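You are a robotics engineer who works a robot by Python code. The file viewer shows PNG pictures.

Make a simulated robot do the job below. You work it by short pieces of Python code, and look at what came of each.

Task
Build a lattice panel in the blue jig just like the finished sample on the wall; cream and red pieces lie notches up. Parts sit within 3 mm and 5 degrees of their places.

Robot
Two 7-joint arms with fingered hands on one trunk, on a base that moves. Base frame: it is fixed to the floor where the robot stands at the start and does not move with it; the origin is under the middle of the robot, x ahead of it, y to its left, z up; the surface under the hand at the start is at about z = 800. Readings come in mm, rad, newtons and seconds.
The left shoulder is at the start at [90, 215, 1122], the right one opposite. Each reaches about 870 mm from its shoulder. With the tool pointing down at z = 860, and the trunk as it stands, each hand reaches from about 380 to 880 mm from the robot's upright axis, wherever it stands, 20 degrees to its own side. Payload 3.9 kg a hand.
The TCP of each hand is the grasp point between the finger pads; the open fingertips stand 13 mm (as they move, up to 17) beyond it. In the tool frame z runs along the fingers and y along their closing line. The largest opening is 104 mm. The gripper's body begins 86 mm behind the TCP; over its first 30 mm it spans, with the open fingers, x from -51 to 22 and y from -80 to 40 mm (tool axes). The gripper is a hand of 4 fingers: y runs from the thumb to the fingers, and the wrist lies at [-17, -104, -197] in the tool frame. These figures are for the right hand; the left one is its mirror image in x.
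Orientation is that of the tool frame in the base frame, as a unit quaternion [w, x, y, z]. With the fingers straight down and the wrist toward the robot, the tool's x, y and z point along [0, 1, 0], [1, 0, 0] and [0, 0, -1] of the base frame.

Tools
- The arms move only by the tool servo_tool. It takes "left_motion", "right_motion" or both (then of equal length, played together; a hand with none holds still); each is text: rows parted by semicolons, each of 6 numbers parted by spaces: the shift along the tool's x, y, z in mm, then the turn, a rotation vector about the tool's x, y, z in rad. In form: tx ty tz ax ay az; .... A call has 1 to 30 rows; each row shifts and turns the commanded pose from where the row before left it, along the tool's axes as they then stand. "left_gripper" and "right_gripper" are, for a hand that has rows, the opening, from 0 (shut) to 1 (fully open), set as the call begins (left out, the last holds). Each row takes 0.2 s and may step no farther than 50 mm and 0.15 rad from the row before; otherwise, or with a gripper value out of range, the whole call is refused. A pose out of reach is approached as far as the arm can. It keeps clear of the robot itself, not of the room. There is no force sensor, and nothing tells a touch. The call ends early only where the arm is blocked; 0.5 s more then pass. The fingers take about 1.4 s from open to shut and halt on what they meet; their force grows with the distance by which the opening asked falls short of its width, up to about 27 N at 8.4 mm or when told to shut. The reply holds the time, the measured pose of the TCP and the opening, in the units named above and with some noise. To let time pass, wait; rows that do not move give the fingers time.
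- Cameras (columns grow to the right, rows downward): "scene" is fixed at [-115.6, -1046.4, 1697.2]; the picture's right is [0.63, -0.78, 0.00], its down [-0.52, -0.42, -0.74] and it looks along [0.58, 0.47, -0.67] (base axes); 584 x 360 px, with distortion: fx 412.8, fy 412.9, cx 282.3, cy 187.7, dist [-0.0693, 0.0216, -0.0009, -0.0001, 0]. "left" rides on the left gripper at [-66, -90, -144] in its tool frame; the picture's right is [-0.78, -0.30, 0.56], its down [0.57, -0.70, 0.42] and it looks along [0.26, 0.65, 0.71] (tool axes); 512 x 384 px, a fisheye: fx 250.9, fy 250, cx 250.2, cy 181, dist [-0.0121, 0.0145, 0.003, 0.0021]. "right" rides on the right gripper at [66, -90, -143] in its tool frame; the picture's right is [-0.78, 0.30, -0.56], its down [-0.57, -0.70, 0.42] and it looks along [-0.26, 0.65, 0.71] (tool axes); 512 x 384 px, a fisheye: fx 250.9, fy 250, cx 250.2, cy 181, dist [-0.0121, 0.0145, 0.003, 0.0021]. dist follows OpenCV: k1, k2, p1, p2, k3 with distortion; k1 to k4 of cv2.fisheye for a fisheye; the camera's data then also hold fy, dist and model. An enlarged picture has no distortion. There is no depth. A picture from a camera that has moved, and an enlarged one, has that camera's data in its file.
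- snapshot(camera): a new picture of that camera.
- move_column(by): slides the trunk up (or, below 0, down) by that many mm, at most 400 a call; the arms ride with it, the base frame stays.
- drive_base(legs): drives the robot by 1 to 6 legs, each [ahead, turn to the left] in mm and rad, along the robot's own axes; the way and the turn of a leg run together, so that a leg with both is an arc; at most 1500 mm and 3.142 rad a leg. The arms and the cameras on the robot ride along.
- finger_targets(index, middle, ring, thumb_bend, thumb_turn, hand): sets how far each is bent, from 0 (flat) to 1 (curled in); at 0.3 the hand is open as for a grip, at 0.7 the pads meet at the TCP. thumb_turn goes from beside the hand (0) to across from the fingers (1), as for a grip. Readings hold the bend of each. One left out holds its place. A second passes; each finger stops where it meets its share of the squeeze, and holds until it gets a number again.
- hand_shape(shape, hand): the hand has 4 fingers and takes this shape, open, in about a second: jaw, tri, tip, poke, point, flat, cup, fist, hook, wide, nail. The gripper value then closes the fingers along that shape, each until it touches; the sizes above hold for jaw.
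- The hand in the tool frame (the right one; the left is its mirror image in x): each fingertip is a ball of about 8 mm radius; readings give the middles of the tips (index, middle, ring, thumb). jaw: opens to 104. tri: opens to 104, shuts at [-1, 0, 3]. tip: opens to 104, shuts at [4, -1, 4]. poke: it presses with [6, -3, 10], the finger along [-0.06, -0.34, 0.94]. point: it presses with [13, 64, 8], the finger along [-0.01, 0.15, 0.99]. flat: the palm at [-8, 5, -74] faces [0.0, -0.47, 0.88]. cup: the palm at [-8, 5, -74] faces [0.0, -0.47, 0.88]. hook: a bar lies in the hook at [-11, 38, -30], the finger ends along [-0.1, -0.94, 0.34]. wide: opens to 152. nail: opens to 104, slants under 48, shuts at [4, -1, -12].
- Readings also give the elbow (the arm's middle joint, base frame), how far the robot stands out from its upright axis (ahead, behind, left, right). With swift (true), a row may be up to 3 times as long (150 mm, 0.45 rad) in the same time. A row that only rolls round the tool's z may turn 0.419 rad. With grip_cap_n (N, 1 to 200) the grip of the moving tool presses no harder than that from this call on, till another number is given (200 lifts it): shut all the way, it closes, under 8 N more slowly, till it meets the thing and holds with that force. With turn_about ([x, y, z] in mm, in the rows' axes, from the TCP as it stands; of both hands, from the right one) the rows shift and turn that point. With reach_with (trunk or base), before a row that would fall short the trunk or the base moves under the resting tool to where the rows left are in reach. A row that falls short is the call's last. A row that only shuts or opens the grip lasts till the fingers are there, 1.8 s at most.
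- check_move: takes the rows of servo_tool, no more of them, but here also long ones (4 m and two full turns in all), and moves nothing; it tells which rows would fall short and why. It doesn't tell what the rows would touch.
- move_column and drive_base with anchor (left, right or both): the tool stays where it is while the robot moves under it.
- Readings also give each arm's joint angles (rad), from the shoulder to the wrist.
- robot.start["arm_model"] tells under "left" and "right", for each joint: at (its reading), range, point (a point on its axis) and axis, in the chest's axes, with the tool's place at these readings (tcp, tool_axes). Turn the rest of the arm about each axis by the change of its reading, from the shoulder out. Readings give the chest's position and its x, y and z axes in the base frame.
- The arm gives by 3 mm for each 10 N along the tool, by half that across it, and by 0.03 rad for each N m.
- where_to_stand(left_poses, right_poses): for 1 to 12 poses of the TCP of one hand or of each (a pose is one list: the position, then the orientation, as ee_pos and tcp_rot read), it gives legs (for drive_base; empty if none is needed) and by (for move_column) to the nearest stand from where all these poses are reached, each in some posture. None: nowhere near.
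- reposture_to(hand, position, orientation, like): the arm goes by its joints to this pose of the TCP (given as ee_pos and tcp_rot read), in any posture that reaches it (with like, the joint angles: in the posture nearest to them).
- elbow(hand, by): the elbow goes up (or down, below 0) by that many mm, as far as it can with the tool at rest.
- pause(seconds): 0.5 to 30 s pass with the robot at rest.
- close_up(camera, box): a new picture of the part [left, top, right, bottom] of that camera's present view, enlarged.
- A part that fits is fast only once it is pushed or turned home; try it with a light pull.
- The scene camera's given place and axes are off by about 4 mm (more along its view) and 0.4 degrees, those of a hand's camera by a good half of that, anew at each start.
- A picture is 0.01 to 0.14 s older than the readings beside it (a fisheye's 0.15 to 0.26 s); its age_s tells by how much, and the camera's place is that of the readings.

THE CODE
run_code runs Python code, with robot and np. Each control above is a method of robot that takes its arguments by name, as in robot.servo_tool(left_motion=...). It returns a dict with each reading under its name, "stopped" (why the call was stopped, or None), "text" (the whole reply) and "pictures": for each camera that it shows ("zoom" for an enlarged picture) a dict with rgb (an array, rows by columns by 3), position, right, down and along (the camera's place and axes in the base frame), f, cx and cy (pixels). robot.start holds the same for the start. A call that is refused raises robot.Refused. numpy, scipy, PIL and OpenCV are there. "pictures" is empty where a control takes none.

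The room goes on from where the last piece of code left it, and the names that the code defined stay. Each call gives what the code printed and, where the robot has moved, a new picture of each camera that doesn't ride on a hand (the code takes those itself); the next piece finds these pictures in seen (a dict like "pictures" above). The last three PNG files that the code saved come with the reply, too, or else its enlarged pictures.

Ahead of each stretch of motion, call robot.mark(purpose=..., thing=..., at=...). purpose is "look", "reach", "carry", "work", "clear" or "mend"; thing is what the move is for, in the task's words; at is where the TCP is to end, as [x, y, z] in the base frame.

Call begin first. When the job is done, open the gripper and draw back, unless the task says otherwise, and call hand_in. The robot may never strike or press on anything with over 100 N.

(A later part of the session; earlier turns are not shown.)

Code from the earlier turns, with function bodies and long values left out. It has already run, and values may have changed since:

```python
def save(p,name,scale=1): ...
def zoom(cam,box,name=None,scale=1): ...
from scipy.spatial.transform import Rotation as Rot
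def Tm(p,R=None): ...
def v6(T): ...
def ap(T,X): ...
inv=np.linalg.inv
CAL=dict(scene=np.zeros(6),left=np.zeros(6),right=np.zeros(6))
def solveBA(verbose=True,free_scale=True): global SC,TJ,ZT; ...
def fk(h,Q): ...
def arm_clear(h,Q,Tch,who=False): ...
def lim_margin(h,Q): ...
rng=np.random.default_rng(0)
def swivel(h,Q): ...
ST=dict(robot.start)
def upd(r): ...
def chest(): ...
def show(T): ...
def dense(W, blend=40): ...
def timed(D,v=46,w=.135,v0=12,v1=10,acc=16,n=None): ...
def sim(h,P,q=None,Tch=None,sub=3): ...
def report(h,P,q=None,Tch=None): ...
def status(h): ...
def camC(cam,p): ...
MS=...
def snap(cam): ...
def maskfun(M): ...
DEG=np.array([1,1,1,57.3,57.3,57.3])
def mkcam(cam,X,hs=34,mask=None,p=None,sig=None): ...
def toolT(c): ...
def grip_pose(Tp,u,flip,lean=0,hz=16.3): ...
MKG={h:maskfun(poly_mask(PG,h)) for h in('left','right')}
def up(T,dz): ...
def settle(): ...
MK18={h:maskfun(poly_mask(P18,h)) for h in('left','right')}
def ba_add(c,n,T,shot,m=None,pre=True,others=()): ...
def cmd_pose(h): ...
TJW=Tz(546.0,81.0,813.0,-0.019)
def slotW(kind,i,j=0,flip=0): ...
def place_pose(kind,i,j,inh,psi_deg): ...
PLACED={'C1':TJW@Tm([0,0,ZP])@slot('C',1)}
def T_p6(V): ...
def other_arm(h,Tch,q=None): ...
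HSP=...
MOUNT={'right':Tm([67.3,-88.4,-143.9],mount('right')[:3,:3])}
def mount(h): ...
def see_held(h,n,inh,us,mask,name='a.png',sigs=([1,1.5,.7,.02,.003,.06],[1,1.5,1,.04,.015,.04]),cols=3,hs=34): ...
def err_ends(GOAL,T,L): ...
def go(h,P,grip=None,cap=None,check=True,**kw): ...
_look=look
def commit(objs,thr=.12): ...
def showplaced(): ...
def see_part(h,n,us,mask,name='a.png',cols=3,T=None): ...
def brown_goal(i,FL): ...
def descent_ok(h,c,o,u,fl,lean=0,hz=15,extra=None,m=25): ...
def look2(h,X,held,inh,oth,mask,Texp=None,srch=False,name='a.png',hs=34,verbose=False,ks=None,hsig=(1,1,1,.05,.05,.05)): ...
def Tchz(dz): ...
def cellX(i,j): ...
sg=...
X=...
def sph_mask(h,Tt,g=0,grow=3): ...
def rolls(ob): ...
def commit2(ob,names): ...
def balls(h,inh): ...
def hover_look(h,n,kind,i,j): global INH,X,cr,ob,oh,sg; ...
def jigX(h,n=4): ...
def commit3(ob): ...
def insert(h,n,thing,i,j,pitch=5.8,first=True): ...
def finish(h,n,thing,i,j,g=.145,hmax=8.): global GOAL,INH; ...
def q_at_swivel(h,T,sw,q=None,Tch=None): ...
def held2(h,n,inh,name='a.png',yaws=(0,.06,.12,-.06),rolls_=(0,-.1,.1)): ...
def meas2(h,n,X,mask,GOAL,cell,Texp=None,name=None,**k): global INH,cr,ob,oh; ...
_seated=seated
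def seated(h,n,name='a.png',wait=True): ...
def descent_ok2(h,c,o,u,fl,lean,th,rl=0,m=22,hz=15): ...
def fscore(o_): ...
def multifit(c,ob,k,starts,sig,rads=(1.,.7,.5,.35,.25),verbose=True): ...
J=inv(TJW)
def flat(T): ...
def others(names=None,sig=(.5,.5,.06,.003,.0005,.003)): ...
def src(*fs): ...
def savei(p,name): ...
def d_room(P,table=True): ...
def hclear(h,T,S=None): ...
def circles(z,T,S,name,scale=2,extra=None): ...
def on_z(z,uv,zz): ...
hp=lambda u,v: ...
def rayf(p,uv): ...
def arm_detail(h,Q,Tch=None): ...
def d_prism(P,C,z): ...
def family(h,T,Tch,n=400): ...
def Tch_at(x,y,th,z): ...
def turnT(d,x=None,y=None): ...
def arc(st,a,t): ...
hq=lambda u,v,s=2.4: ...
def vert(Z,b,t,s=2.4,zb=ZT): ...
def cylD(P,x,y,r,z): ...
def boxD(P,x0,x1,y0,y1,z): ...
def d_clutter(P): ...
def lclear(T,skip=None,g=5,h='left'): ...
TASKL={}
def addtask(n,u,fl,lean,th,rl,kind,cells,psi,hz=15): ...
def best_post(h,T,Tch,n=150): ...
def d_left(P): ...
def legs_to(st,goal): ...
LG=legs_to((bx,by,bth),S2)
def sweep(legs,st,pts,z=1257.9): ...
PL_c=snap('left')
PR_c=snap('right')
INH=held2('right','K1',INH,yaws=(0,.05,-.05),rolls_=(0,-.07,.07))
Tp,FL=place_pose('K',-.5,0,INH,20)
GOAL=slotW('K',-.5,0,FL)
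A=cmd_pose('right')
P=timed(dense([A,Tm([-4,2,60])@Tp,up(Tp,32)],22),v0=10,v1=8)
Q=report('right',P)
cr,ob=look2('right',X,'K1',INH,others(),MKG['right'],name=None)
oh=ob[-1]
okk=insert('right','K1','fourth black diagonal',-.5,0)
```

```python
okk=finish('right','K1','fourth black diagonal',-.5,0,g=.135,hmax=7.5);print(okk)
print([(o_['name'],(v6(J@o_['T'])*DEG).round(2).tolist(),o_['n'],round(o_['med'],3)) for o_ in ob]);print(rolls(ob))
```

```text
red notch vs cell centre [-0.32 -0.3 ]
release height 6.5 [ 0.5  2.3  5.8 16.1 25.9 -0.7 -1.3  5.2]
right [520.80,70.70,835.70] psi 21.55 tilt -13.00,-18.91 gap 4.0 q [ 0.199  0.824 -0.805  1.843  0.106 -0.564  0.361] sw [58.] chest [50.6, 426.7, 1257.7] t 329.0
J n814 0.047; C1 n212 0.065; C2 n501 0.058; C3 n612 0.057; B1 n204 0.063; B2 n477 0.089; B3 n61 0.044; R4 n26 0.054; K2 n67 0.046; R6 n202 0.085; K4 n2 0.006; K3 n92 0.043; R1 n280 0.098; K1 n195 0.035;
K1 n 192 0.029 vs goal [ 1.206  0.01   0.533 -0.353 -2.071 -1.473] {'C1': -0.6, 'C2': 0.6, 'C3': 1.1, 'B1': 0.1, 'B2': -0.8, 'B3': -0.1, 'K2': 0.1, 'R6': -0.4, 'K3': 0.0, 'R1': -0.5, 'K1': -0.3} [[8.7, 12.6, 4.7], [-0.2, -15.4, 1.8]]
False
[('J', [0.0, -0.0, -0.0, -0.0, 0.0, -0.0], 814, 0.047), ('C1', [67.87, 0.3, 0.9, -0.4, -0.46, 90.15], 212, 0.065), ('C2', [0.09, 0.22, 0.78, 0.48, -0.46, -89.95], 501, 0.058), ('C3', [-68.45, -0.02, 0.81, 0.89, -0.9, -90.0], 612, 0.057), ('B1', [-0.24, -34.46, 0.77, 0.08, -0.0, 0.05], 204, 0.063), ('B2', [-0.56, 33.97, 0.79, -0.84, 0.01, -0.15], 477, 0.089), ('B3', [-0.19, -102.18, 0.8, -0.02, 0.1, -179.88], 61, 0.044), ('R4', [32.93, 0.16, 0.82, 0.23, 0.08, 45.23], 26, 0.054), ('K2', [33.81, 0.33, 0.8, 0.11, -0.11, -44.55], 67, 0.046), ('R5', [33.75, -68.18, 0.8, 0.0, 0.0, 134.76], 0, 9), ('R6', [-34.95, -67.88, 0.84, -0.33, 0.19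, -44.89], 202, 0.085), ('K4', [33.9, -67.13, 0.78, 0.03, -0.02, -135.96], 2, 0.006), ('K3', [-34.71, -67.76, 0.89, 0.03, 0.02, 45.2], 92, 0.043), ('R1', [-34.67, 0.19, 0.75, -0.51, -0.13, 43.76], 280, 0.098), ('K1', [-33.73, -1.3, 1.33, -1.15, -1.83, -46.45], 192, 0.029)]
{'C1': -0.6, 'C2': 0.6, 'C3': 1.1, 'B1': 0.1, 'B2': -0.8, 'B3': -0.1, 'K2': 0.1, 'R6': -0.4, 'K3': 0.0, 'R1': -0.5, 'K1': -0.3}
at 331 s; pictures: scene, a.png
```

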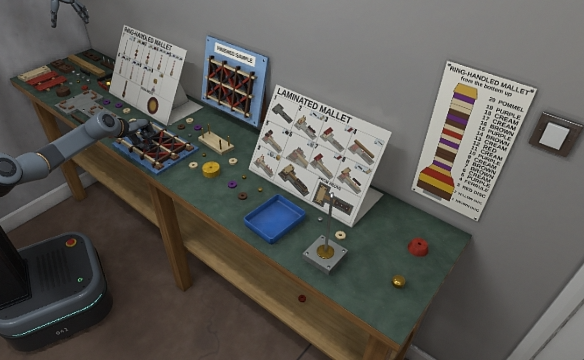

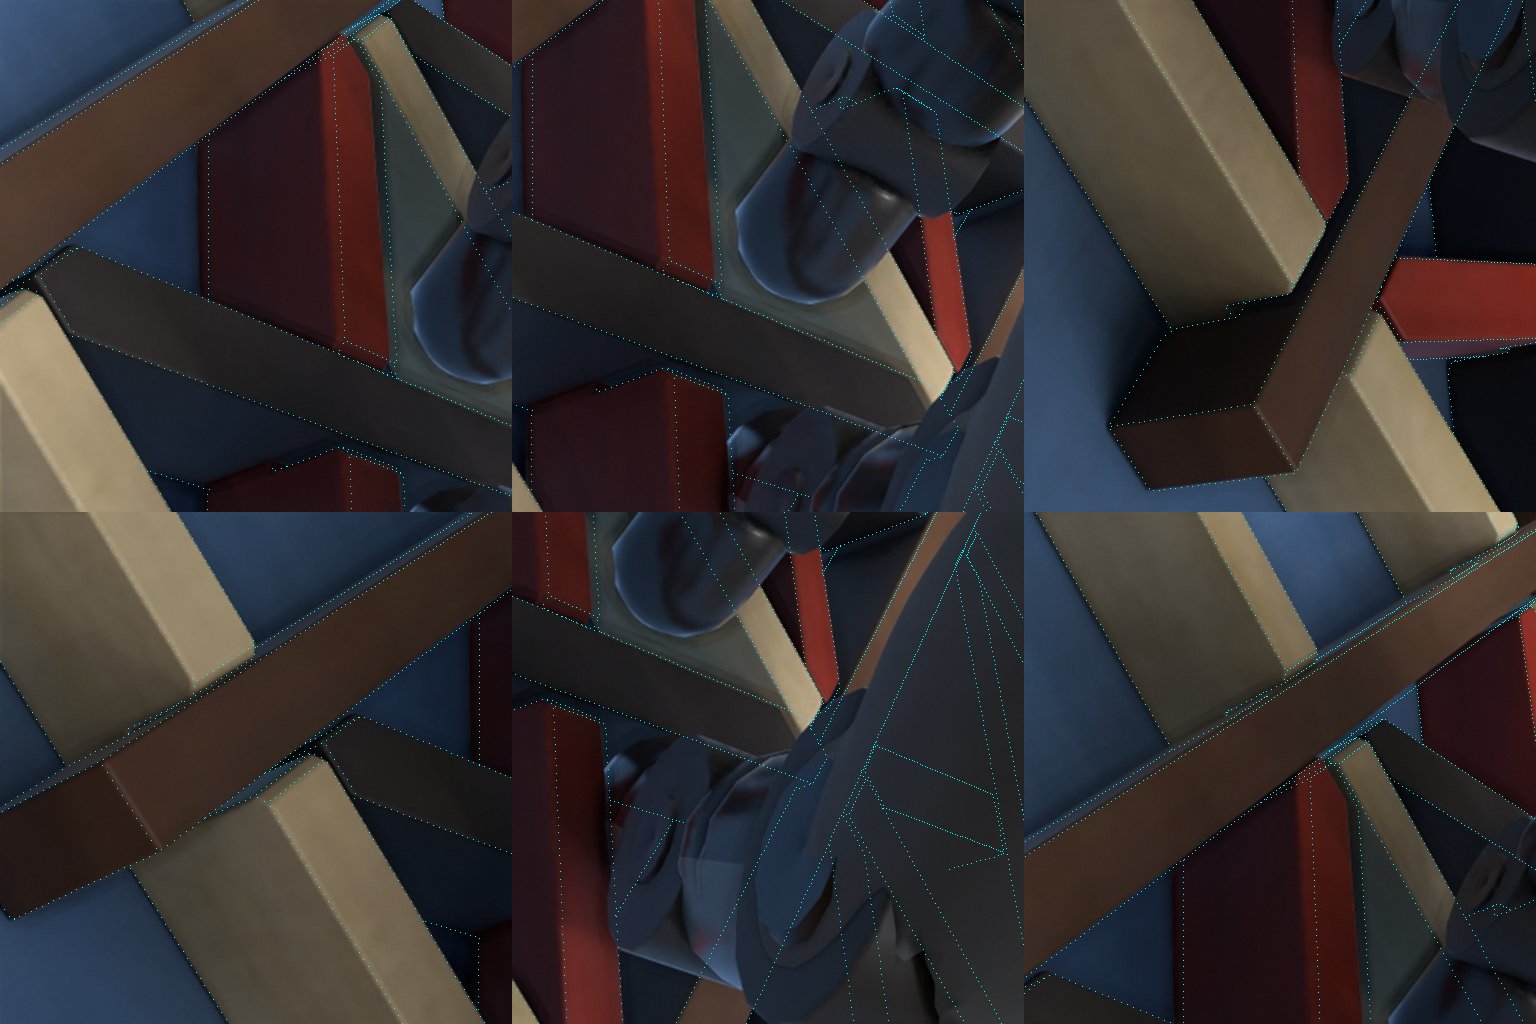

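```python
A=cmd_pose('right');dirw=A[:3,:3]@[.4,.91,0];dirw[2]=0;dirw/=np.linalg.norm(dirw)
P=timed(dense([A,Tm(dirw*.8+[0,0,8])@A,Tm(dirw*.8+[0,0,40])@A],4),v=22,v0=5,v1=10);go('right',P);settle()
PLACED['K1']=GOAL.copy();X=list(ap(GOAL,[[-30,0,12],[0,0,12],[30,0,12]]))+cellX(-.5,0)+jigX('right');oo=others()
for o_ in oo:
    if o_['name'] in('K1','R1'):o_['sig']=[.8,.8,.8,.03,.03,.015]
cr,ob=look2('right',X,None,None,oo,MKG['right'])
print([(o_['name'],(v6(J@o_['T'])*DEG).round(2).tolist(),o_['n'],round(o_['med'],3)) for o_ in ob]);print(rolls(ob))
```

```text
right [522.20,70.70,875.30] psi 21.55 tilt -13.00,-18.91 gap 12.5 q [ 0.23   0.892 -0.787  1.955  0.178 -0.646  0.363] sw [60.] chest [50.5, 426.8, 1257.7] t 332.1
J n895 0.056; C1 n183 0.061; C2 n701 0.044; C3 n835 0.048; B1 n453 0.050; B2 n560 0.124; B3 n90 0.030; R4 n92 0.050; K2 n69 0.048; R6 n199 0.095; K4 n28 0.032; K3 n180 0.048; R1 n483 0.029; K1 n421 0.031;
[('J', [-0.0, -0.0, 0.0, 0.0, -0.0, -0.0], 895, 0.056), ('C1', [67.96, 0.46, 0.79, -0.38, -0.39, 89.96], 183, 0.061), ('C2', [0.12, 0.24, 0.75, 0.44, -0.44, -89.98], 701, 0.044), ('C3', [-68.35, -0.06, 0.8, 0.2, -0.21, -90.0], 835, 0.048), ('B1', [-0.36, -34.2, 0.8, 0.39, 0.02, 0.22], 453, 0.05), ('B2', [-0.49, 33.71, 0.79, -0.72, 0.01, -0.2], 560, 0.124), ('B3', [-0.19, -102.11, 0.81, -0.02, 0.29, -179.82], 90, 0.03), ('R4', [33.56, 0.42, 0.77, -0.01, 0.1, 45.39], 92, 0.05), ('K2', [33.48, 0.26, 0.79, -0.03, -0.01, -44.99], 69, 0.048), ('R5', [33.75, -68.18, 0.8, 0.0, 0.0, 134.76], 0, 9), ('R6', [-34.75, -68.02, 0.92, -0.55, -0.14, -44.67], 199, 0.095), ('K4', [34.38, -67.28, 0.82, 0.12, -0.35, -135.6], 28, 0.032), ('K3', [-34.52, -68.0, 0.79, 0.17, 0.12, 45.01], 180, 0.048), ('R1', [-34.75, 0.34, 0.2, 0.49, 0.24, 45.49], 483, 0.029), ('K1', [-34.58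, -0.19, 1.3, -0.52, -0.98, -45.73], 421, 0.031)]
{'C1': -0.5, 'C2': 0.6, 'C3': 0.3, 'B1': 0.4, 'B2': -0.7, 'B3': -0.2, 'R4': 0.0, 'K2': -0.0, 'R6': -0.4, 'K3': 0.2, 'R1': 0.5, 'K1': -0.1}
at 333 s; pictures: scene, a.png
```

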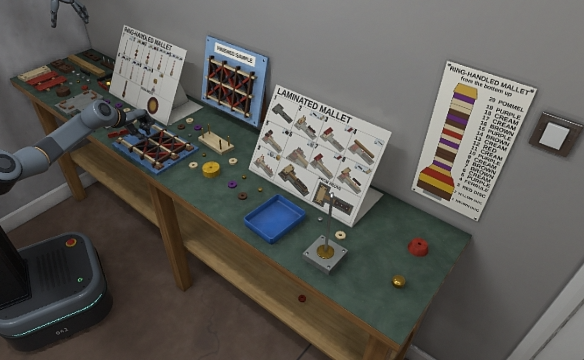

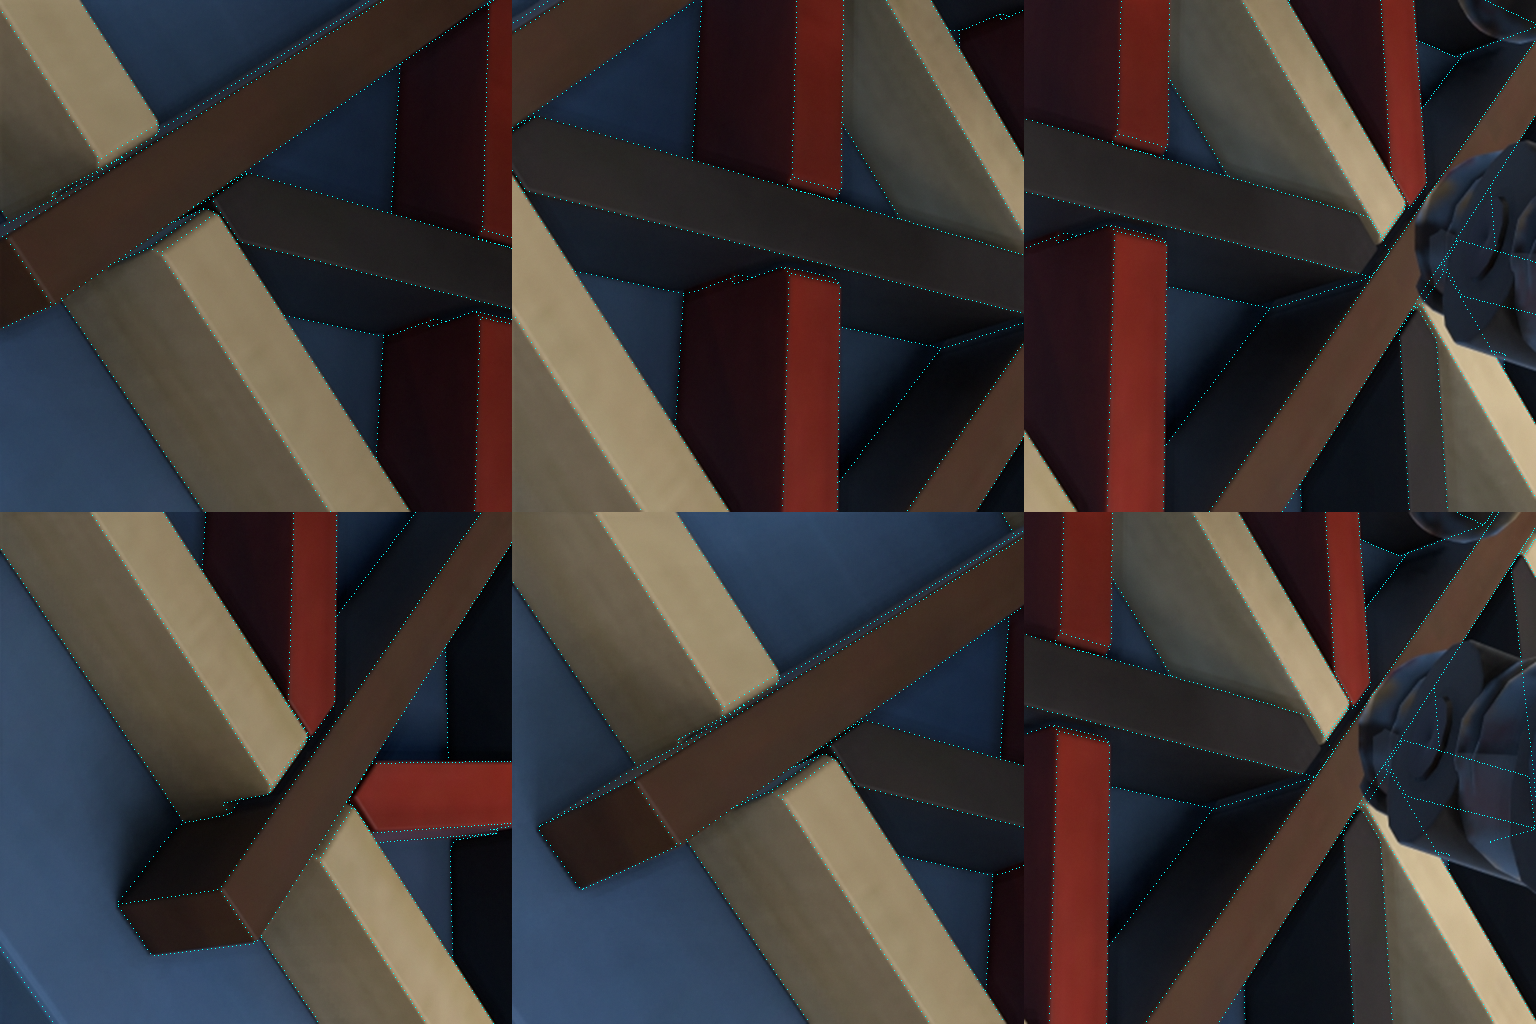

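```python
commit2(ob,['C1','C2','C3','B1','B2','R1','K1','R4','K2','K3']);showplaced()
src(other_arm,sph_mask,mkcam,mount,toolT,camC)
print(MKG,MK18,MS.keys(),{k:len(v) for k,v in MS.items()},CAL)
A=cmd_pose('right');qr=np.array(ST['right_joint angles'])
def pose(x,y,z,psi,tx=0,ty=0):return T_p6(np.array([x,y,z,np.radians(psi),np.radians(tx),np.radians(ty)]))
for B in[pose(540,-70,950,60),pose(520,-90,960,45,0,-8),pose(500,-60,950,50,5,0),pose(540,-110,940,70,8,0)]:
    P=timed(dense([A,Tm([0,-20,40])@A,B],20));Q=report('right',P);C=B@mount('right');d=ap(inv(C),ap(TJW,[[-68,102,10],[68,102,10],[0,68,10],[-68,34,10],[68,34,10]]));r=np.hypot(d[:,0],d[:,1]);th_=np.arctan2(r,d[:,2]);print(show(B),C[:3,3].round(),(np.c_[250+251*th_*d[:,0]/r,181+251*th_*d[:,1]/r]).round().tolist(),np.linalg.norm(d,axis=1).round())
```

```text
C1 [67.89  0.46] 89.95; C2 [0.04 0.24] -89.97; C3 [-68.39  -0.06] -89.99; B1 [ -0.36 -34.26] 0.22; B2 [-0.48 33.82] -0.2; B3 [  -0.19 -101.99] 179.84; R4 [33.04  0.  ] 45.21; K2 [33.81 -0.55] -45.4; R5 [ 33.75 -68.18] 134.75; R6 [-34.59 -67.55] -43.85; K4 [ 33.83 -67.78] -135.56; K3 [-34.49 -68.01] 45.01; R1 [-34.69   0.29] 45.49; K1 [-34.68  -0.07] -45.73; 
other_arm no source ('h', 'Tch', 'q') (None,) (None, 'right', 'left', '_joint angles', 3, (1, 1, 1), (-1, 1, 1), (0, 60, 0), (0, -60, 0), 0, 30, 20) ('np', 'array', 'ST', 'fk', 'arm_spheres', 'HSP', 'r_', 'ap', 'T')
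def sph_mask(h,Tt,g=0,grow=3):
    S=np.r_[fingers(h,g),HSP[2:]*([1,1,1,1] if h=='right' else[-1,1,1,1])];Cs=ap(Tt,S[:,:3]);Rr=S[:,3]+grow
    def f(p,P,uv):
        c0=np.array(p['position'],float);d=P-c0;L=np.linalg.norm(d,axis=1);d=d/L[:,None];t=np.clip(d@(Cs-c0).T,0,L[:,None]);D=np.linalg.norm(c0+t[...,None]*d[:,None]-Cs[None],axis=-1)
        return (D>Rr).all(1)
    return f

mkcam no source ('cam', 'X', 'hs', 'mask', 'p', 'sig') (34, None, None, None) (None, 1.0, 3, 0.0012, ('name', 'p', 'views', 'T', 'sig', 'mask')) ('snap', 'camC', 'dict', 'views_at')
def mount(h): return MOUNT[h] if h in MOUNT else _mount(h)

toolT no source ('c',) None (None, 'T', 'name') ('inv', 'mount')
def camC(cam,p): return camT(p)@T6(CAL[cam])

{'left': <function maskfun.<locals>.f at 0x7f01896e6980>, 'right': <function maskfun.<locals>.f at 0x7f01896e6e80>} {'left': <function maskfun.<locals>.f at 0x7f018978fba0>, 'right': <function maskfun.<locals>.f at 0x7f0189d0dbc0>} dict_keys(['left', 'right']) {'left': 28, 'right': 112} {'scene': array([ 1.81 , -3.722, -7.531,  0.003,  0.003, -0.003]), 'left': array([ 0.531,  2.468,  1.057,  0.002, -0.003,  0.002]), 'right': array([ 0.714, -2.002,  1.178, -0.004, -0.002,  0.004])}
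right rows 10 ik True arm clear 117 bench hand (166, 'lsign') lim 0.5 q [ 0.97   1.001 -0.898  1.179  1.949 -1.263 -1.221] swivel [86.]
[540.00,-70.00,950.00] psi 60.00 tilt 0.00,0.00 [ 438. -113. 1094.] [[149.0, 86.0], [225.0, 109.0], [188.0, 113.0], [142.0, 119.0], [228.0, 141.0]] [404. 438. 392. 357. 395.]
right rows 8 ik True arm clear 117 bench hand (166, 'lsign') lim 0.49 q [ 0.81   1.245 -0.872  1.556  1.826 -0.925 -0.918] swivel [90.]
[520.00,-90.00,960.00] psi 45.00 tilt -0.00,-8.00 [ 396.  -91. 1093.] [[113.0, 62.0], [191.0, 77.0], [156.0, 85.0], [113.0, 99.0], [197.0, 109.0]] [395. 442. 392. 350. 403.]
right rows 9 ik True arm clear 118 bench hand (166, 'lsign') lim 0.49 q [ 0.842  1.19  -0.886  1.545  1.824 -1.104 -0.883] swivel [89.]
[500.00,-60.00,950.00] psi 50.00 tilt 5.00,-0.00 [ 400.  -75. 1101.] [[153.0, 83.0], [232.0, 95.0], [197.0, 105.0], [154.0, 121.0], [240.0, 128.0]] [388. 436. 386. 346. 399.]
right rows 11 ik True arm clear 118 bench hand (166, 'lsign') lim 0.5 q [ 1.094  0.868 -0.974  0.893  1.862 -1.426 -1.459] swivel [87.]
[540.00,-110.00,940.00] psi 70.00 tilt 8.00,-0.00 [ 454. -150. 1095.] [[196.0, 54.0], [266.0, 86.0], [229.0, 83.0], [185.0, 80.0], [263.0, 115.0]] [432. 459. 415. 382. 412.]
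at 333 s; pictures: scene
```

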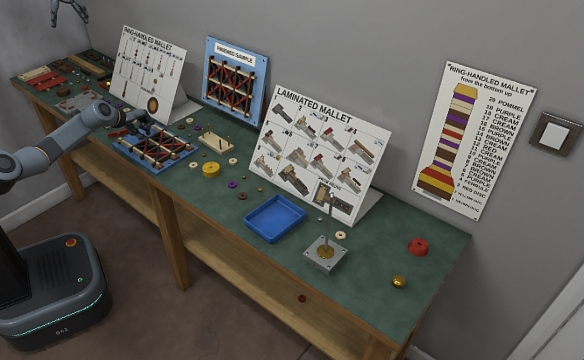

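```python
B=pose(500,-60,950,50,5,0);robot.mark(purpose='clear',thing='fourth black diagonal',at=[500.,-60.,950.])
go('right',timed(dense([A,Tm([0,-16,42])@A,B],25),v0=10,v1=10),1.0);settle();PR_d=snap('right');save(PR_d,'a.png',2)
zs=zoom('scene',[110,115,207,175],'b.png',2)
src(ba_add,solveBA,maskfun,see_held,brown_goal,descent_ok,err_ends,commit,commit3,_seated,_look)
print(MOUNT.keys(),v6(MOUNT['right']),v6(mount('left')))
print(family('left',up(TASKL['pick B4'],60),chest()))
```

```text
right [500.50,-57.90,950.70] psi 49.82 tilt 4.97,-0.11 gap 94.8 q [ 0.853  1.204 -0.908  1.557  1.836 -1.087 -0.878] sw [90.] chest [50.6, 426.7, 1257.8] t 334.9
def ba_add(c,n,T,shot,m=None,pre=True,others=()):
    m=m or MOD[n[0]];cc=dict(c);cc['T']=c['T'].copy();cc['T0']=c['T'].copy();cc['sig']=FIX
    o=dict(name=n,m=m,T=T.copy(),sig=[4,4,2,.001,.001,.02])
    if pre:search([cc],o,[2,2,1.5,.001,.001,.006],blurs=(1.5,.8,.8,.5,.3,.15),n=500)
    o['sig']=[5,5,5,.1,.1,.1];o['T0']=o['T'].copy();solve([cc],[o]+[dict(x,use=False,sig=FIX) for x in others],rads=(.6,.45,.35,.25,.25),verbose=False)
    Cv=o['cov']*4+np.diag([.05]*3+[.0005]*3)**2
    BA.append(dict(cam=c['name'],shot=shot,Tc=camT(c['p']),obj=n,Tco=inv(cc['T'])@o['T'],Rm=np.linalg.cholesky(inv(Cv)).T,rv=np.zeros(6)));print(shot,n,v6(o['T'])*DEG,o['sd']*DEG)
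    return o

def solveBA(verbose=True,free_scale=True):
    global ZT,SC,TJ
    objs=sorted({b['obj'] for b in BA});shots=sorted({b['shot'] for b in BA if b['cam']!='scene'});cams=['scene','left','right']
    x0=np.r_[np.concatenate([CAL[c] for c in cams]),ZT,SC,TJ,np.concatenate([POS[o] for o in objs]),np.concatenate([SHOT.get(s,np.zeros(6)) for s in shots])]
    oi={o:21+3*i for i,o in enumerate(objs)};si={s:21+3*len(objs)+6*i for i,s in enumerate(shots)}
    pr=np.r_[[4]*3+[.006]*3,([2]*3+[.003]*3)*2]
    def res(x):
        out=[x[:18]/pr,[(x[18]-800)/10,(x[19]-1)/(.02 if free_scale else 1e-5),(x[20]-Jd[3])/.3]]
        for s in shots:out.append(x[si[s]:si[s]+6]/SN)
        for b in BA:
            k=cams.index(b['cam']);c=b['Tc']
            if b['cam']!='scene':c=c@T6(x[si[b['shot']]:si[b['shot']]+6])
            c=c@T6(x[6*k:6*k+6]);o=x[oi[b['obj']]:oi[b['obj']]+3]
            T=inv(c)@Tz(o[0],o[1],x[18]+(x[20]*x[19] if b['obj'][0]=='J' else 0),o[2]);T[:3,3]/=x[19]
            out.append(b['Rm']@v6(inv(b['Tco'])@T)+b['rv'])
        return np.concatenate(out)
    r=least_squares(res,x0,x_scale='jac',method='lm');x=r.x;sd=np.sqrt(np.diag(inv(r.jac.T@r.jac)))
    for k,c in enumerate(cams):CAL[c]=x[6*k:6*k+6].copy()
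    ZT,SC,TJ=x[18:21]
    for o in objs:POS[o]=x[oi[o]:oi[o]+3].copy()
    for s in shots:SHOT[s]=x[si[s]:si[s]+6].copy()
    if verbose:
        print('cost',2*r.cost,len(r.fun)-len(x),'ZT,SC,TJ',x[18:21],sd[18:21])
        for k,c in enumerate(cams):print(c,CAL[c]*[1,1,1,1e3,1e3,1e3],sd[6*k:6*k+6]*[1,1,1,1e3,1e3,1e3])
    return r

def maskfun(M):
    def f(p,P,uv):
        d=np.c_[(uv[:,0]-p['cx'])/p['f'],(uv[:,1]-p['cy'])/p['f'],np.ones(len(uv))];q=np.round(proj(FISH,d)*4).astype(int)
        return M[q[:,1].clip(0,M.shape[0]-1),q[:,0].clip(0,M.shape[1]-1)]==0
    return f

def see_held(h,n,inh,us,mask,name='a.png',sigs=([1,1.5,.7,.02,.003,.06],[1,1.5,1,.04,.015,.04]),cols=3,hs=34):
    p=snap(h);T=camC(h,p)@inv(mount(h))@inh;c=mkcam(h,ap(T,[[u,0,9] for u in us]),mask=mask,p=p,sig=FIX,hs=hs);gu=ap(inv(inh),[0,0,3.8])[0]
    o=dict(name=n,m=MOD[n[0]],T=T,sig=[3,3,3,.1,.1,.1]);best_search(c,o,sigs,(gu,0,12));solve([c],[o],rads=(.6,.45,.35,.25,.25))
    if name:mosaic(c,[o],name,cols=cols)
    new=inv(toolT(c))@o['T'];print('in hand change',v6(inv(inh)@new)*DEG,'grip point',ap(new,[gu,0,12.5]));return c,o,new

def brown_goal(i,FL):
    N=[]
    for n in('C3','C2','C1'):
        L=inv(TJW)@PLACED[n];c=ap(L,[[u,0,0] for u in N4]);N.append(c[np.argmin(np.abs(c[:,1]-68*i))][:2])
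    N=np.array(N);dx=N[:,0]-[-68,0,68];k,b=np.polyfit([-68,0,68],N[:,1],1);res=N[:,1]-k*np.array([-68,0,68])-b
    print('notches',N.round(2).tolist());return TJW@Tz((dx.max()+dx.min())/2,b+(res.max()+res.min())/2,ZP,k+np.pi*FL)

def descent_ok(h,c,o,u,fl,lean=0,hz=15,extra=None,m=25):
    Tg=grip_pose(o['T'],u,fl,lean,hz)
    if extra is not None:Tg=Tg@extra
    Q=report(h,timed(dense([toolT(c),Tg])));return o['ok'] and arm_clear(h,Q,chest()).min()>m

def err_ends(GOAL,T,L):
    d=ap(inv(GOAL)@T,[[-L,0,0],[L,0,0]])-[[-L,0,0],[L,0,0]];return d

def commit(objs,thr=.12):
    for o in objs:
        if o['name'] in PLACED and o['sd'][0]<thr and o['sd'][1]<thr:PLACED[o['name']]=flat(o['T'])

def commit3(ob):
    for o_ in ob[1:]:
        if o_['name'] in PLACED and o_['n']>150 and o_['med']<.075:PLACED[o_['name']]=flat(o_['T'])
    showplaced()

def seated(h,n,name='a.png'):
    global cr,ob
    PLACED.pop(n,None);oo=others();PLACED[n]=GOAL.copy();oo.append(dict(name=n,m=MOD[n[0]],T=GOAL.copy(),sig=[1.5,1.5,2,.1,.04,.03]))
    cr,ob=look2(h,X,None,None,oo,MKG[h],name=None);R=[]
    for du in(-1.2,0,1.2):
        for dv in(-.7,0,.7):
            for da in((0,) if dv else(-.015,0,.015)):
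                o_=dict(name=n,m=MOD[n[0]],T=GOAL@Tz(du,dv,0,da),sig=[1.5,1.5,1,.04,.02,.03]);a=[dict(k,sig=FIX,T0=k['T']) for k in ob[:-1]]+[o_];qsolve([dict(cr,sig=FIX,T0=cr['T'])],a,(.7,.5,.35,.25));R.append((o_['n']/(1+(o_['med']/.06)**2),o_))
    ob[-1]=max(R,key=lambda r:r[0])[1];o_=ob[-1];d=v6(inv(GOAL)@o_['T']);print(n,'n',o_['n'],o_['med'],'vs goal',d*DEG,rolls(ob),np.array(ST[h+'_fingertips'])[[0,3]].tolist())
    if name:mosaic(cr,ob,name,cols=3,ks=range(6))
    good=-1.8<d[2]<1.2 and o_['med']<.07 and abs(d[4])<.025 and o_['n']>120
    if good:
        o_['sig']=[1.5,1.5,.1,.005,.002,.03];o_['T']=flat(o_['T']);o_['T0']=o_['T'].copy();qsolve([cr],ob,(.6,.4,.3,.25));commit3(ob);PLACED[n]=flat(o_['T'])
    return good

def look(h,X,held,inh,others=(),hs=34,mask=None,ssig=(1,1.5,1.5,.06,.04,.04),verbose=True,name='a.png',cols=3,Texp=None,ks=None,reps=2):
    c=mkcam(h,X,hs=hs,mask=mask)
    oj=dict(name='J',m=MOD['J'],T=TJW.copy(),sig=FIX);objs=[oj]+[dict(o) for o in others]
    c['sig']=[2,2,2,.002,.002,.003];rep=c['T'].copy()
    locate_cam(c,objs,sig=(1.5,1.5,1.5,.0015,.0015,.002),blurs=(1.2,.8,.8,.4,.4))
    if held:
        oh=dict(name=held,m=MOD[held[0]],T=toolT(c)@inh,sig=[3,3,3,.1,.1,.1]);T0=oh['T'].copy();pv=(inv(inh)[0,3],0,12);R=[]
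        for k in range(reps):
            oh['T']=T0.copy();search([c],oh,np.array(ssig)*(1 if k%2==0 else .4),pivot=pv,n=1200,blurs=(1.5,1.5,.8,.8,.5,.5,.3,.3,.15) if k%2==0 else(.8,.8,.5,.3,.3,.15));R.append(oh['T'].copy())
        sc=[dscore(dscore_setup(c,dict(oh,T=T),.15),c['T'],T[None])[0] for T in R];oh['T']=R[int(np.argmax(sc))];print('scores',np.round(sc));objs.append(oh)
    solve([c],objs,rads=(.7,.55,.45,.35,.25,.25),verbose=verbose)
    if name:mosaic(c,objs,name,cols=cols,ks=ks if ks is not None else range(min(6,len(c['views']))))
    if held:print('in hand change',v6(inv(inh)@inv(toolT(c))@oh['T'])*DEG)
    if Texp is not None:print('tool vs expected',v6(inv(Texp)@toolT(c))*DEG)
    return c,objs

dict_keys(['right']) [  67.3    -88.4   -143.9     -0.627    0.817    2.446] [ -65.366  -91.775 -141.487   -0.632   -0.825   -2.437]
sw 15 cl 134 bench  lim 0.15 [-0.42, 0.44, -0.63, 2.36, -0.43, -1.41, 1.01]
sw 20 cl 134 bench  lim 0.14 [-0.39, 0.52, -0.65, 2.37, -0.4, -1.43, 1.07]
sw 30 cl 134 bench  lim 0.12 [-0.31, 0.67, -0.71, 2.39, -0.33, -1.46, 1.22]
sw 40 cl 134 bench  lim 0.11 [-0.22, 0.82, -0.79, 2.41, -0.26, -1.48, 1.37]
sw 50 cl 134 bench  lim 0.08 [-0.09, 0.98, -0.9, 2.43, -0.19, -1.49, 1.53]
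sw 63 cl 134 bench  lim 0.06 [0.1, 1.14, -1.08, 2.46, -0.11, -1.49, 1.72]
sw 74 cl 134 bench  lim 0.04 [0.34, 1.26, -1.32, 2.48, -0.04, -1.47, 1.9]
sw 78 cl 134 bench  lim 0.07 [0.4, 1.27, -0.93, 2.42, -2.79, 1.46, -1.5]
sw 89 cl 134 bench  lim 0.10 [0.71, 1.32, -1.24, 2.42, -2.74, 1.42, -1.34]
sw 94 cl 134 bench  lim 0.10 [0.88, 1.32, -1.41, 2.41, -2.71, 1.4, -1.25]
at 338 s; pictures: scene, a.png, b.png
```

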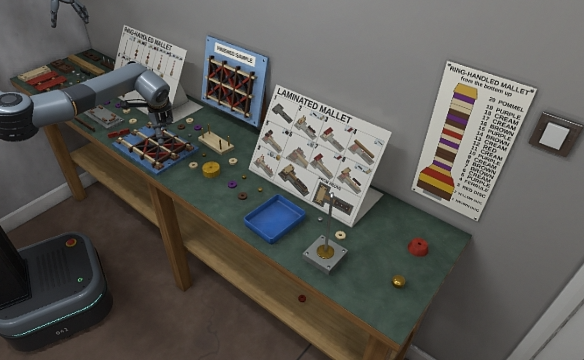

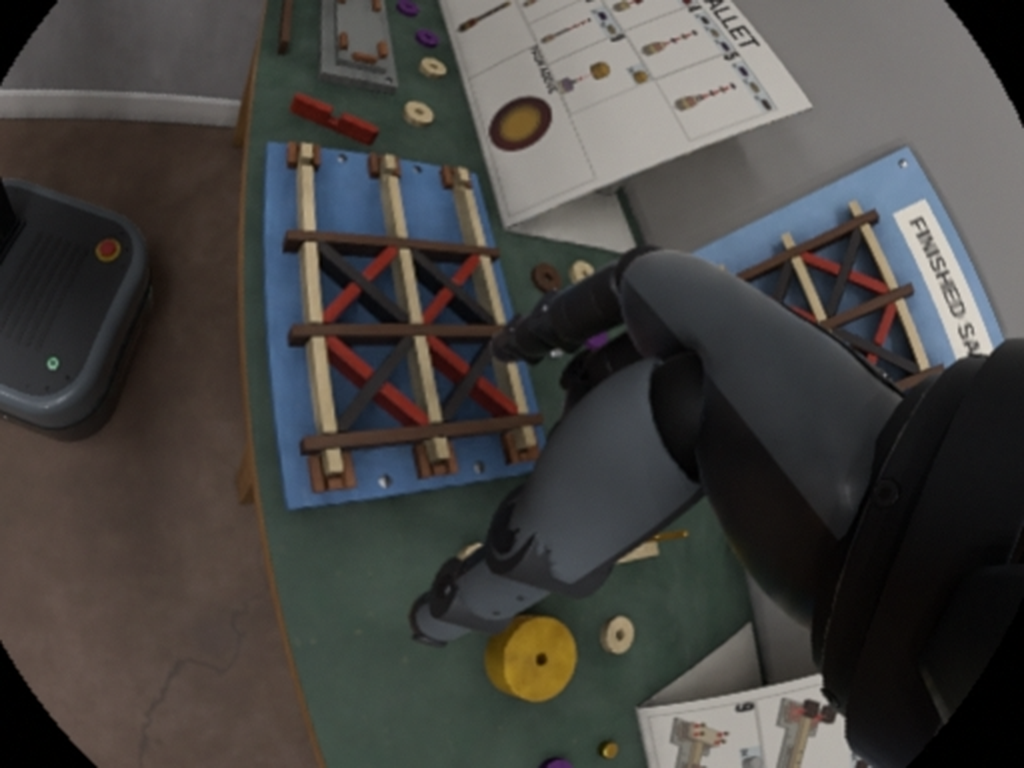

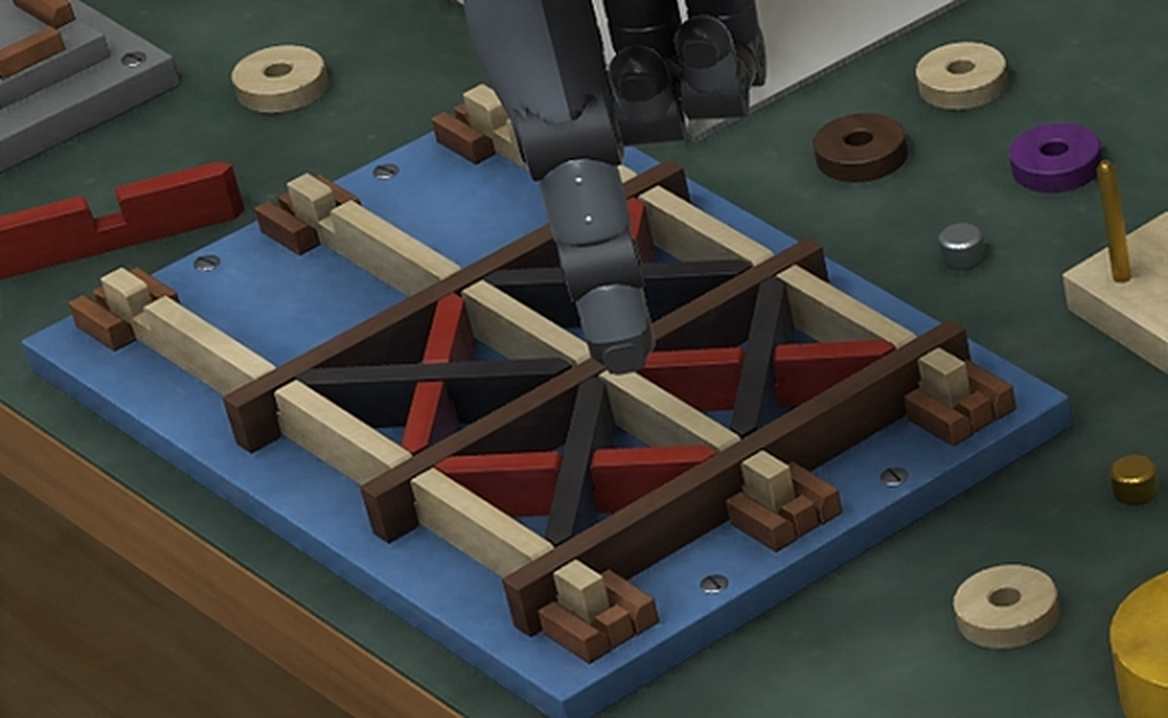

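```python
ql=np.array(ST['left_joint angles']);Tch=chest();TgB=TASKL['pick B4'];oth=other_arm('left',Tch);print(type(oth),[np.shape(x) for x in oth])
def jpath(h,q0,q1,n=60,Tch=None):
    Tch=chest() if Tch is None else Tch;Q=np.linspace(q0,q1,n);p_,R_,_,_=fk(h,Q);Ts=np.array([Tch@Tm(a,b) for a,b in zip(p_,R_)]);S=np.r_[HSP,[[12,60,3,14],[-11,60,3,14],[-35,60,0,14],[0,-60,0,14],[0,60,-35,18]]]*([1,1,1,1] if h=='right' else[-1,1,1,1])
    P=np.array([ap(T,S[:,:3]) for T in Ts]);d=dict(d_room(P,True));d.update(d_clutter(P));hc=min((float((v-S[:,3]).min()),k) for k,v in d.items());cl,who=arm_clear(h,Q,Tch,True)
    a,b=Ts[0][:3,3],Ts[-1][:3,3];t=np.clip((Ts[:,:3,3]-a)@(b-a)/((b-a)@(b-a)),0,1);dev=np.linalg.norm(Ts[:,:3,3]-a-t[:,None]*(b-a),axis=1).max()
    return dict(hand=(round(hc[0]),hc[1]),arm=(round(cl.min()),who[cl.argmin()]),dev=round(dev),zmin=round(Ts[:,2,3].min()),len=round(np.linalg.norm(np.diff(Ts[:,:3,3],axis=0),axis=1).sum()),box=(Ts[:,:3,3].min(0).round().tolist(),Ts[:,:3,3].max(0).round().tolist()))
seed=np.array([-.1,1.,-.9,2.27,-.2,-1.3,1.55])
for B in[pose(540,455,940,0),pose(520,450,920,-10),pose(560,440,980,-20),pose(540,440,940,-25,0,0),pose(540,420,960,-35,0,0)]:
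    for sw in(45,65):
        q1=q_at_swivel('left',B,sw,seed);D=dense([B,up(TgB,62),up(TgB,38),TgB],20);Q=sim('left',timed(D),q1,Tch,sub=2)[0]
        print(show(B),sw,q1.round(2),jpath('left',ql,q1),'| then lim',lim_margin('left',Q).min().round(2),'sw',np.degrees(swivel('left',Q[-1:])).round())
```

```text
<class 'tuple'> [(35, 3), (35,)]
[540.00,455.00,940.00] psi 0.00 tilt 0.00,0.00 45 [ 0.02  0.79 -0.62  2.38  0.03 -1.63  1.25] {'hand': (63, 'bench'), 'arm': (124, 'lwall'), 'dev': 269, 'zmin': 940, 'len': 691, 'box': ([540.0, 317.0, 940.0], [660.0, 576.0, 1230.0])} | then lim 0.09 sw [41.]
[540.00,455.00,940.00] psi 0.00 tilt 0.00,0.00 65 [ 0.22  1.1  -0.82  2.43  0.2  -1.56  1.54] {'hand': (63, 'bench'), 'arm': (124, 'lwall'), 'dev': 243, 'zmin': 940, 'len': 645, 'box': ([540.0, 347.0, 940.0], [668.0, 576.0, 1226.0])} | then lim 0.05 sw [58.]
[520.00,450.00,920.00] psi -10.00 tilt 0.00,0.00 45 [-0.07  0.82 -0.64  2.41  0.   -1.47  1.13] {'hand': (43, 'bench'), 'arm': (124, 'lwall'), 'dev': 255, 'zmin': 920, 'len': 661, 'box': ([520.0, 317.0, 920.0], [641.0, 576.0, 1200.0])} | then lim 0.1 sw [37.]
[520.00,450.00,920.00] psi -10.00 tilt 0.00,0.00 65 [ 0.12  1.12 -0.83  2.44  0.13 -1.41  1.42] {'hand': (43, 'bench'), 'arm': (124, 'lwall'), 'dev': 228, 'zmin': 920, 'len': 614, 'box': ([520.0, 348.0, 920.0], [649.0, 576.0, 1197.0])} | then lim 0.06 sw [55.]
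[560.00,440.00,980.00] psi -20.00 tilt 0.00,0.00 45 [ 0.06  0.78 -0.45  2.41  0.28 -1.53  0.86] {'hand': (103, 'bench'), 'arm': (124, 'lwall'), 'dev': 290, 'zmin': 980, 'len': 730, 'box': ([560.0, 305.0, 980.0], [670.0, 576.0, 1270.0])} | then lim 0.07 sw [33.]
[560.00,440.00,980.00] psi -20.00 tilt 0.00,0.00 65 [ 0.18  1.11 -0.59  2.45  0.41 -1.38  1.12] {'hand': (103, 'lsign'), 'arm': (124, 'lwall'), 'dev': 260, 'zmin': 980, 'len': 662, 'box': ([560.0, 335.0, 980.0], [673.0, 576.0, 1256.0])} | then lim 0.04 sw [50.]
[540.00,440.00,940.00] psi -25.00 tilt 0.00,0.00 45 [-0.06  0.79 -0.49  2.4   0.21 -1.38  0.79] {'hand': (63, 'bench'), 'arm': (124, 'lwall'), 'dev': 272, 'zmin': 940, 'len': 700, 'box': ([540.0, 307.0, 940.0], [655.0, 576.0, 1229.0])} | then lim 0.09 sw [29.]
[540.00,440.00,940.00] psi -25.00 tilt 0.00,0.00 65 [ 0.08  1.11 -0.65  2.43  0.3  -1.25  1.07] {'hand': (63, 'bench'), 'arm': (124, 'lwall'), 'dev': 241, 'zmin': 940, 'len': 633, 'box': ([540.0, 338.0, 940.0], [657.0, 576.0, 1217.0])} | then lim 0.06 sw [47.]
[540.00,420.00,960.00] psi -35.00 tilt 0.00,0.00 45 [ 0.01  0.78 -0.46  2.42  0.35 -1.38  0.63] {'hand': (83, 'bench'), 'arm': (124, 'lwall'), 'dev': 279, 'zmin': 960, 'len': 717, 'box': ([540.0, 302.0, 960.0], [659.0, 576.0, 1250.0])} | then lim 0.07 sw [27.]
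[540.00,420.00,960.00] psi -35.00 tilt 0.00,0.00 65 [ 0.14  1.11 -0.62  2.44  0.44 -1.22  0.9 ] {'hand': (83, 'bench'), 'arm': (124, 'lwall'), 'dev': 249, 'zmin': 960, 'len': 648, 'box': ([540.0, 332.0, 960.0], [660.0, 576.0, 1235.0])} | then lim 0.05 sw [45.]
at 338 s; pictures: none, as the robot has not moved
```

```python
for dz in(0,50,80,110):
    Tc=Tchz(dz);print(dz,' '.join(k.replace('pick ','').replace('put ','>')+' '+best_post('left',T,Tc) for k,T in TASKL.items()))
    B=pose(520,450,930,-8)
    for sw in(55,70):
        q1=q_at_swivel('left',B,sw,seed,Tc);D=dense([B,up(TgB,62),up(TgB,38),TgB],20);Q=sim('left',timed(D),q1,Tc,sub=2)[0]
        print('   ',sw,q1.round(2),jpath('left',ql,q1,Tch=Tc),'| then lim',lim_margin('left',Q).min().round(2),'sw',np.degrees(swivel('left',Q[-1:])).round())
```

```text
0 B4  77/0.30/e2.2 >B 1.5  79/0.85/e1.4 R2  57/0.66/e1.9 >R -0.5  69/0.64/e1.4 >R 0.5  69/0.71/e1.2 R3  50/0.71/e1.8 K5  47/0.89/e1.5 >K -0.5  59/0.58/e1.4 >K 0.5  57/0.76/e1.4 K6  52/0.84/e1.2
    55 [ 0.03  0.97 -0.72  2.44  0.08 -1.5   1.3 ] {'hand': (53, 'bench'), 'arm': (124, 'lwall'), 'dev': 245, 'zmin': 930, 'len': 640, 'box': ([520.0, 331.0, 930.0], [646.0, 576.0, 1206.0])} | then lim 0.07 sw [47.]
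    70 [ 0.22  1.19 -0.9   2.47  0.17 -1.43  1.52] {'hand': (53, 'bench'), 'arm': (124, 'lwall'), 'dev': 226, 'zmin': 930, 'len': 609, 'box': ([520.0, 354.0, 930.0], [651.0, 576.0, 1205.0])} | then lim 0.04 sw [60.]
50 B4  77/0.45/e2.1 >B 1.5  79/0.86/e1.3 R2  57/0.80/e1.7 >R -0.5  69/0.85/e1.3 >R 0.5  69/0.68/e1.0 R3  49/0.90/e1.6 K5  47/0.94/e1.3 >K -0.5  59/0.61/e1.3 >K 0.5  57/0.69/e1.2 K6  52/0.90/e0.9
    55 [ 0.01  0.95 -0.8   2.33 -0.02 -1.38  1.35] {'hand': (53, 'bench'), 'arm': (124, 'lwall'), 'dev': 229, 'zmin': 930, 'len': 631, 'box': ([520.0, 341.0, 930.0], [652.0, 576.0, 1225.0])} | then lim 0.19 sw [46.]
    70 [ 0.22  1.15 -1.02  2.35  0.06 -1.33  1.57] {'hand': (53, 'bench'), 'arm': (124, 'lwall'), 'dev': 210, 'zmin': 930, 'len': 604, 'box': ([520.0, 364.0, 930.0], [659.0, 576.0, 1226.0])} | then lim 0.16 sw [60.]
80 B4  77/0.55/e2.0 >B 1.5  79/0.73/e1.2 R2  57/0.83/e1.6 >R -0.5  69/0.78/e1.2 >R 0.5  69/0.61/e0.7 R3  50/1.00/e1.5 K5  47/0.85/e1.2 >K -0.5  59/0.62/e1.3 >K 0.5  59/0.61/e1.1 K6  52/0.70/e0.7
    55 [ 0.    0.94 -0.85  2.25 -0.07 -1.31  1.38] {'hand': (53, 'bench'), 'arm': (124, 'lwall'), 'dev': 220, 'zmin': 930, 'len': 632, 'box': ([520.0, 347.0, 930.0], [657.0, 576.0, 1240.0])} | then lim 0.27 sw [46.]
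    70 [ 0.22  1.12 -1.08  2.27  0.   -1.28  1.61] {'hand': (53, 'bench'), 'arm': (124, 'lwall'), 'dev': 202, 'zmin': 930, 'len': 608, 'box': ([520.0, 370.0, 930.0], [664.0, 576.0, 1242.0])} | then lim 0.25 sw [60.]
110 B4  77/0.67/e1.8 >B 1.5  79/0.71/e1.0 R2  57/0.96/e1.4 >R -0.5  69/0.70/e1.1 >R 0.5    --    R3  50/1.06/e1.4 K5  44/0.98/e1.0 >K -0.5  59/0.54/e1.1 >K 0.5  58/0.55/e0.9 K6    --   
    55 [-0.    0.91 -0.89  2.16 -0.12 -1.24  1.41] {'hand': (53, 'bench'), 'arm': (124, 'lwall'), 'dev': 213, 'zmin': 930, 'len': 637, 'box': ([520.0, 354.0, 930.0], [664.0, 576.0, 1257.0])} | then lim 0.36 sw [45.]
    70 [ 0.22  1.09 -1.13  2.19 -0.05 -1.23  1.64] {'hand': (53, 'bench'), 'arm': (124, 'lwall'), 'dev': 195, 'zmin': 930, 'len': 616, 'box': ([520.0, 376.0, 930.0], [671.0, 576.0, 1260.0])} | then lim 0.34 sw [60.]
at 338 s; pictures: none, as the robot has not moved
```

```python
def score(x,Tc,verbose=False):
    B=pose(*x[:6]);q1=q_at_swivel('left',B,x[6],seed,Tc);p_,R_,_,_=fk('left',q1)
    if np.linalg.norm(ap(Tc,p_[0])-B[:3,3])>1:return 1e4
    r=jpath('left',ql,q1,n=30,Tch=Tc);D=dense([B,up(TgB,58),up(TgB,38),TgB],20);P=timed(D);Q=np.r_[q1[None],sim('left',P,q1,Tc,sub=1)[0]];lm=lim_margin('left',Q).min();sw=np.degrees(swivel('left',Q[-1:]))[0]
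    c_=r['len']/40+len(P)+max(0,r['dev']-180)*.5+max(0,70-r['hand'][0])*.3+max(0,.13-lm)*150+max(0,sw-65)*.2
    if verbose:print(np.round(x),q1.round(2),r,'rows',len(P),'lim',lm.round(2),'sw',sw.round(),round(c_,1))
    return c_
best={}
for dz in(0,45):
    Tc=Tchz(dz);mu=np.array([520,430,945,-5,0,0,75.]);sd=np.array([35,45,20,20,10,10,10.])
    for it in range(6):
        Xs=rng.normal(mu,sd,(28,7));Xs[0]=mu;Cs=np.array([score(x,Tc) for x in Xs]);k=np.argsort(Cs)[:6];mu=Xs[k].mean(0);sd=.5*sd+.6*Xs[k].std(0)
    best[dz]=Xs[k[0]];score(best[dz],Tc,True)
```

```text
[589. 442. 967. -40. -21.  -6.  92.] [ 0.01  1.49 -0.68  2.26 -0.16 -0.4   1.53] {'hand': (71, 'bench'), 'arm': (120, 'lwall'), 'dev': 140, 'zmin': 967, 'len': 381, 'box': ([586.0, 399.0, 967.0], [632.0, 576.0, 1144.0])} rows 11 lim 0.06 sw 57.0 31.3
[560. 461. 978. -10. -22. -16.  79.] [-0.13  1.31 -0.76  2.32 -0.49 -0.87  1.98] {'hand': (83, 'bench'), 'arm': (122, 'lwall'), 'dev': 155, 'zmin': 978, 'len': 411, 'box': ([560.0, 389.0, 978.0], [618.0, 576.0, 1185.0])} rows 9 lim 0.16 sw 56.0 19.3
at 338 s; pictures: none, as the robot has not moved
```

```python
robot.mark(purpose='reach',thing='fourth brown bar',at=[float(v) for v in TgB[:3,3]])
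upd(robot.move_column(by=45));print(ST['stopped'],ST['chest position'])
x=best[45];B=pose(*x[:6]);q1=q_at_swivel('left',B,x[6],seed);ql=np.array(ST['left_joint angles']);print(q1.round(2),jpath('left',ql,q1))
qq=Rot.from_matrix(B[:3,:3]).as_quat();qq=[qq[3],qq[0],qq[1],qq[2]]
try:
    upd(robot.reposture_to(hand='left',position=[float(v) for v in B[:3,3]],orientation=[float(v) for v in qq],like=[float(v) for v in q1]));print(ST['stopped']);status('left');status('right')
except robot.Refused as e:print('refused',e)
```

```text
None [51.6, 427.7, 1301.8]
[-0.13  1.31 -0.76  2.32 -0.49 -0.88  1.98] {'hand': (83, 'bench'), 'arm': (121, 'lwall'), 'dev': 154, 'zmin': 978, 'len': 410, 'box': ([560.0, 389.0, 978.0], [618.0, 577.0, 1183.0])}
None
left [560.20,460.10,978.80] psi -6.43 tilt -20.92,-16.68 gap 103.8 q [-0.15   1.288 -0.74   2.323 -0.483 -0.874  1.95 ] sw [78.] chest [51.2, 425.6, 1303.3] t 345.0
right [499.90,-59.30,995.80] psi 49.61 tilt 5.07,-0.16 gap 95.5 q [ 0.86   1.208 -0.918  1.557  1.841 -1.082 -0.88 ] sw [90.] chest [51.2, 425.6, 1303.3] t 345.0
at 345 s; pictures: scene
```

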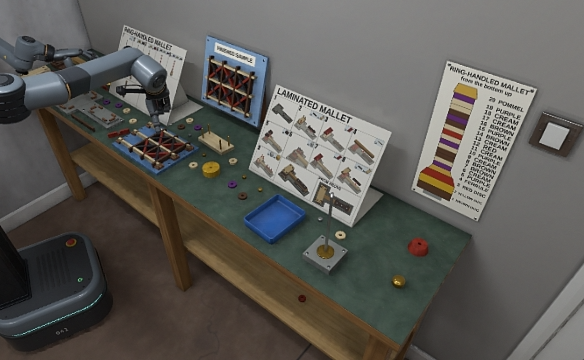

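```python
upd(robot.hand_shape(shape='tri',hand='left'));PL_d=snap('left')
A=cmd_pose('left');P=timed(dense([A,up(TgB,64),up(TgB,38)],20),v0=10,v1=8);Q=report('left',P);print([lclear(T,'B4') for T in P[-3:]],lim_margin('left',Q).min())
if lim_margin('left',Q).min()>.08:
    go('left',P,.2);settle();print(ST['left_fingertips'])
    c,o=see_part('left','B4',(-72,-40,-5,15,75),MK18['left'],cols=3);save(c['p'],'b.png',2)
    print(v6(inv(grip_pose(o['T'],29,1,0,15))@toolT(c))*DEG,o['ok'])
```

```text
left rows 8 ik True arm clear 113 bench hand (169, 'lsign') lim 0.15 q [-0.024  0.998 -1.06   2.242 -0.249 -1.35   1.691] swivel [56.]
[{}, {}, {}] 0.14852021162767626
left [464.40,468.50,853.20] psi -0.49 tilt -0.32,0.00 gap 22.1 q [-0.007  0.997 -1.08   2.238 -0.255 -1.356  1.705] sw [56.] chest [51.2, 425.6, 1303.4] t 352.9
[[-8.4, 18.7, 3.8], [10.7, 18.4, 3.5], [30.1, -7.6, -53.4], [1.5, -19.5, 3.1]]
scores [789. 788. 788.]
B4 d [-0.05 -0.4   0.09  0.09 -0.02  0.01] sd [1.   0.99 0.9  0.05 0.05 0.08]  | n467 med 0.065
cam left [ 0.02  0.03  0.    0.11 -0.06 -0.05]
B4 [463.434 439.721 801.263   0.002   0.001   1.564] moved [ 0.15   1.199 -0.58   0.135 -0.026  0.114]
[ -0.574   1.539 -36.467  -0.412  -0.102   0.126] True
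at 358 s; pictures: scene, a.png, b.png
```

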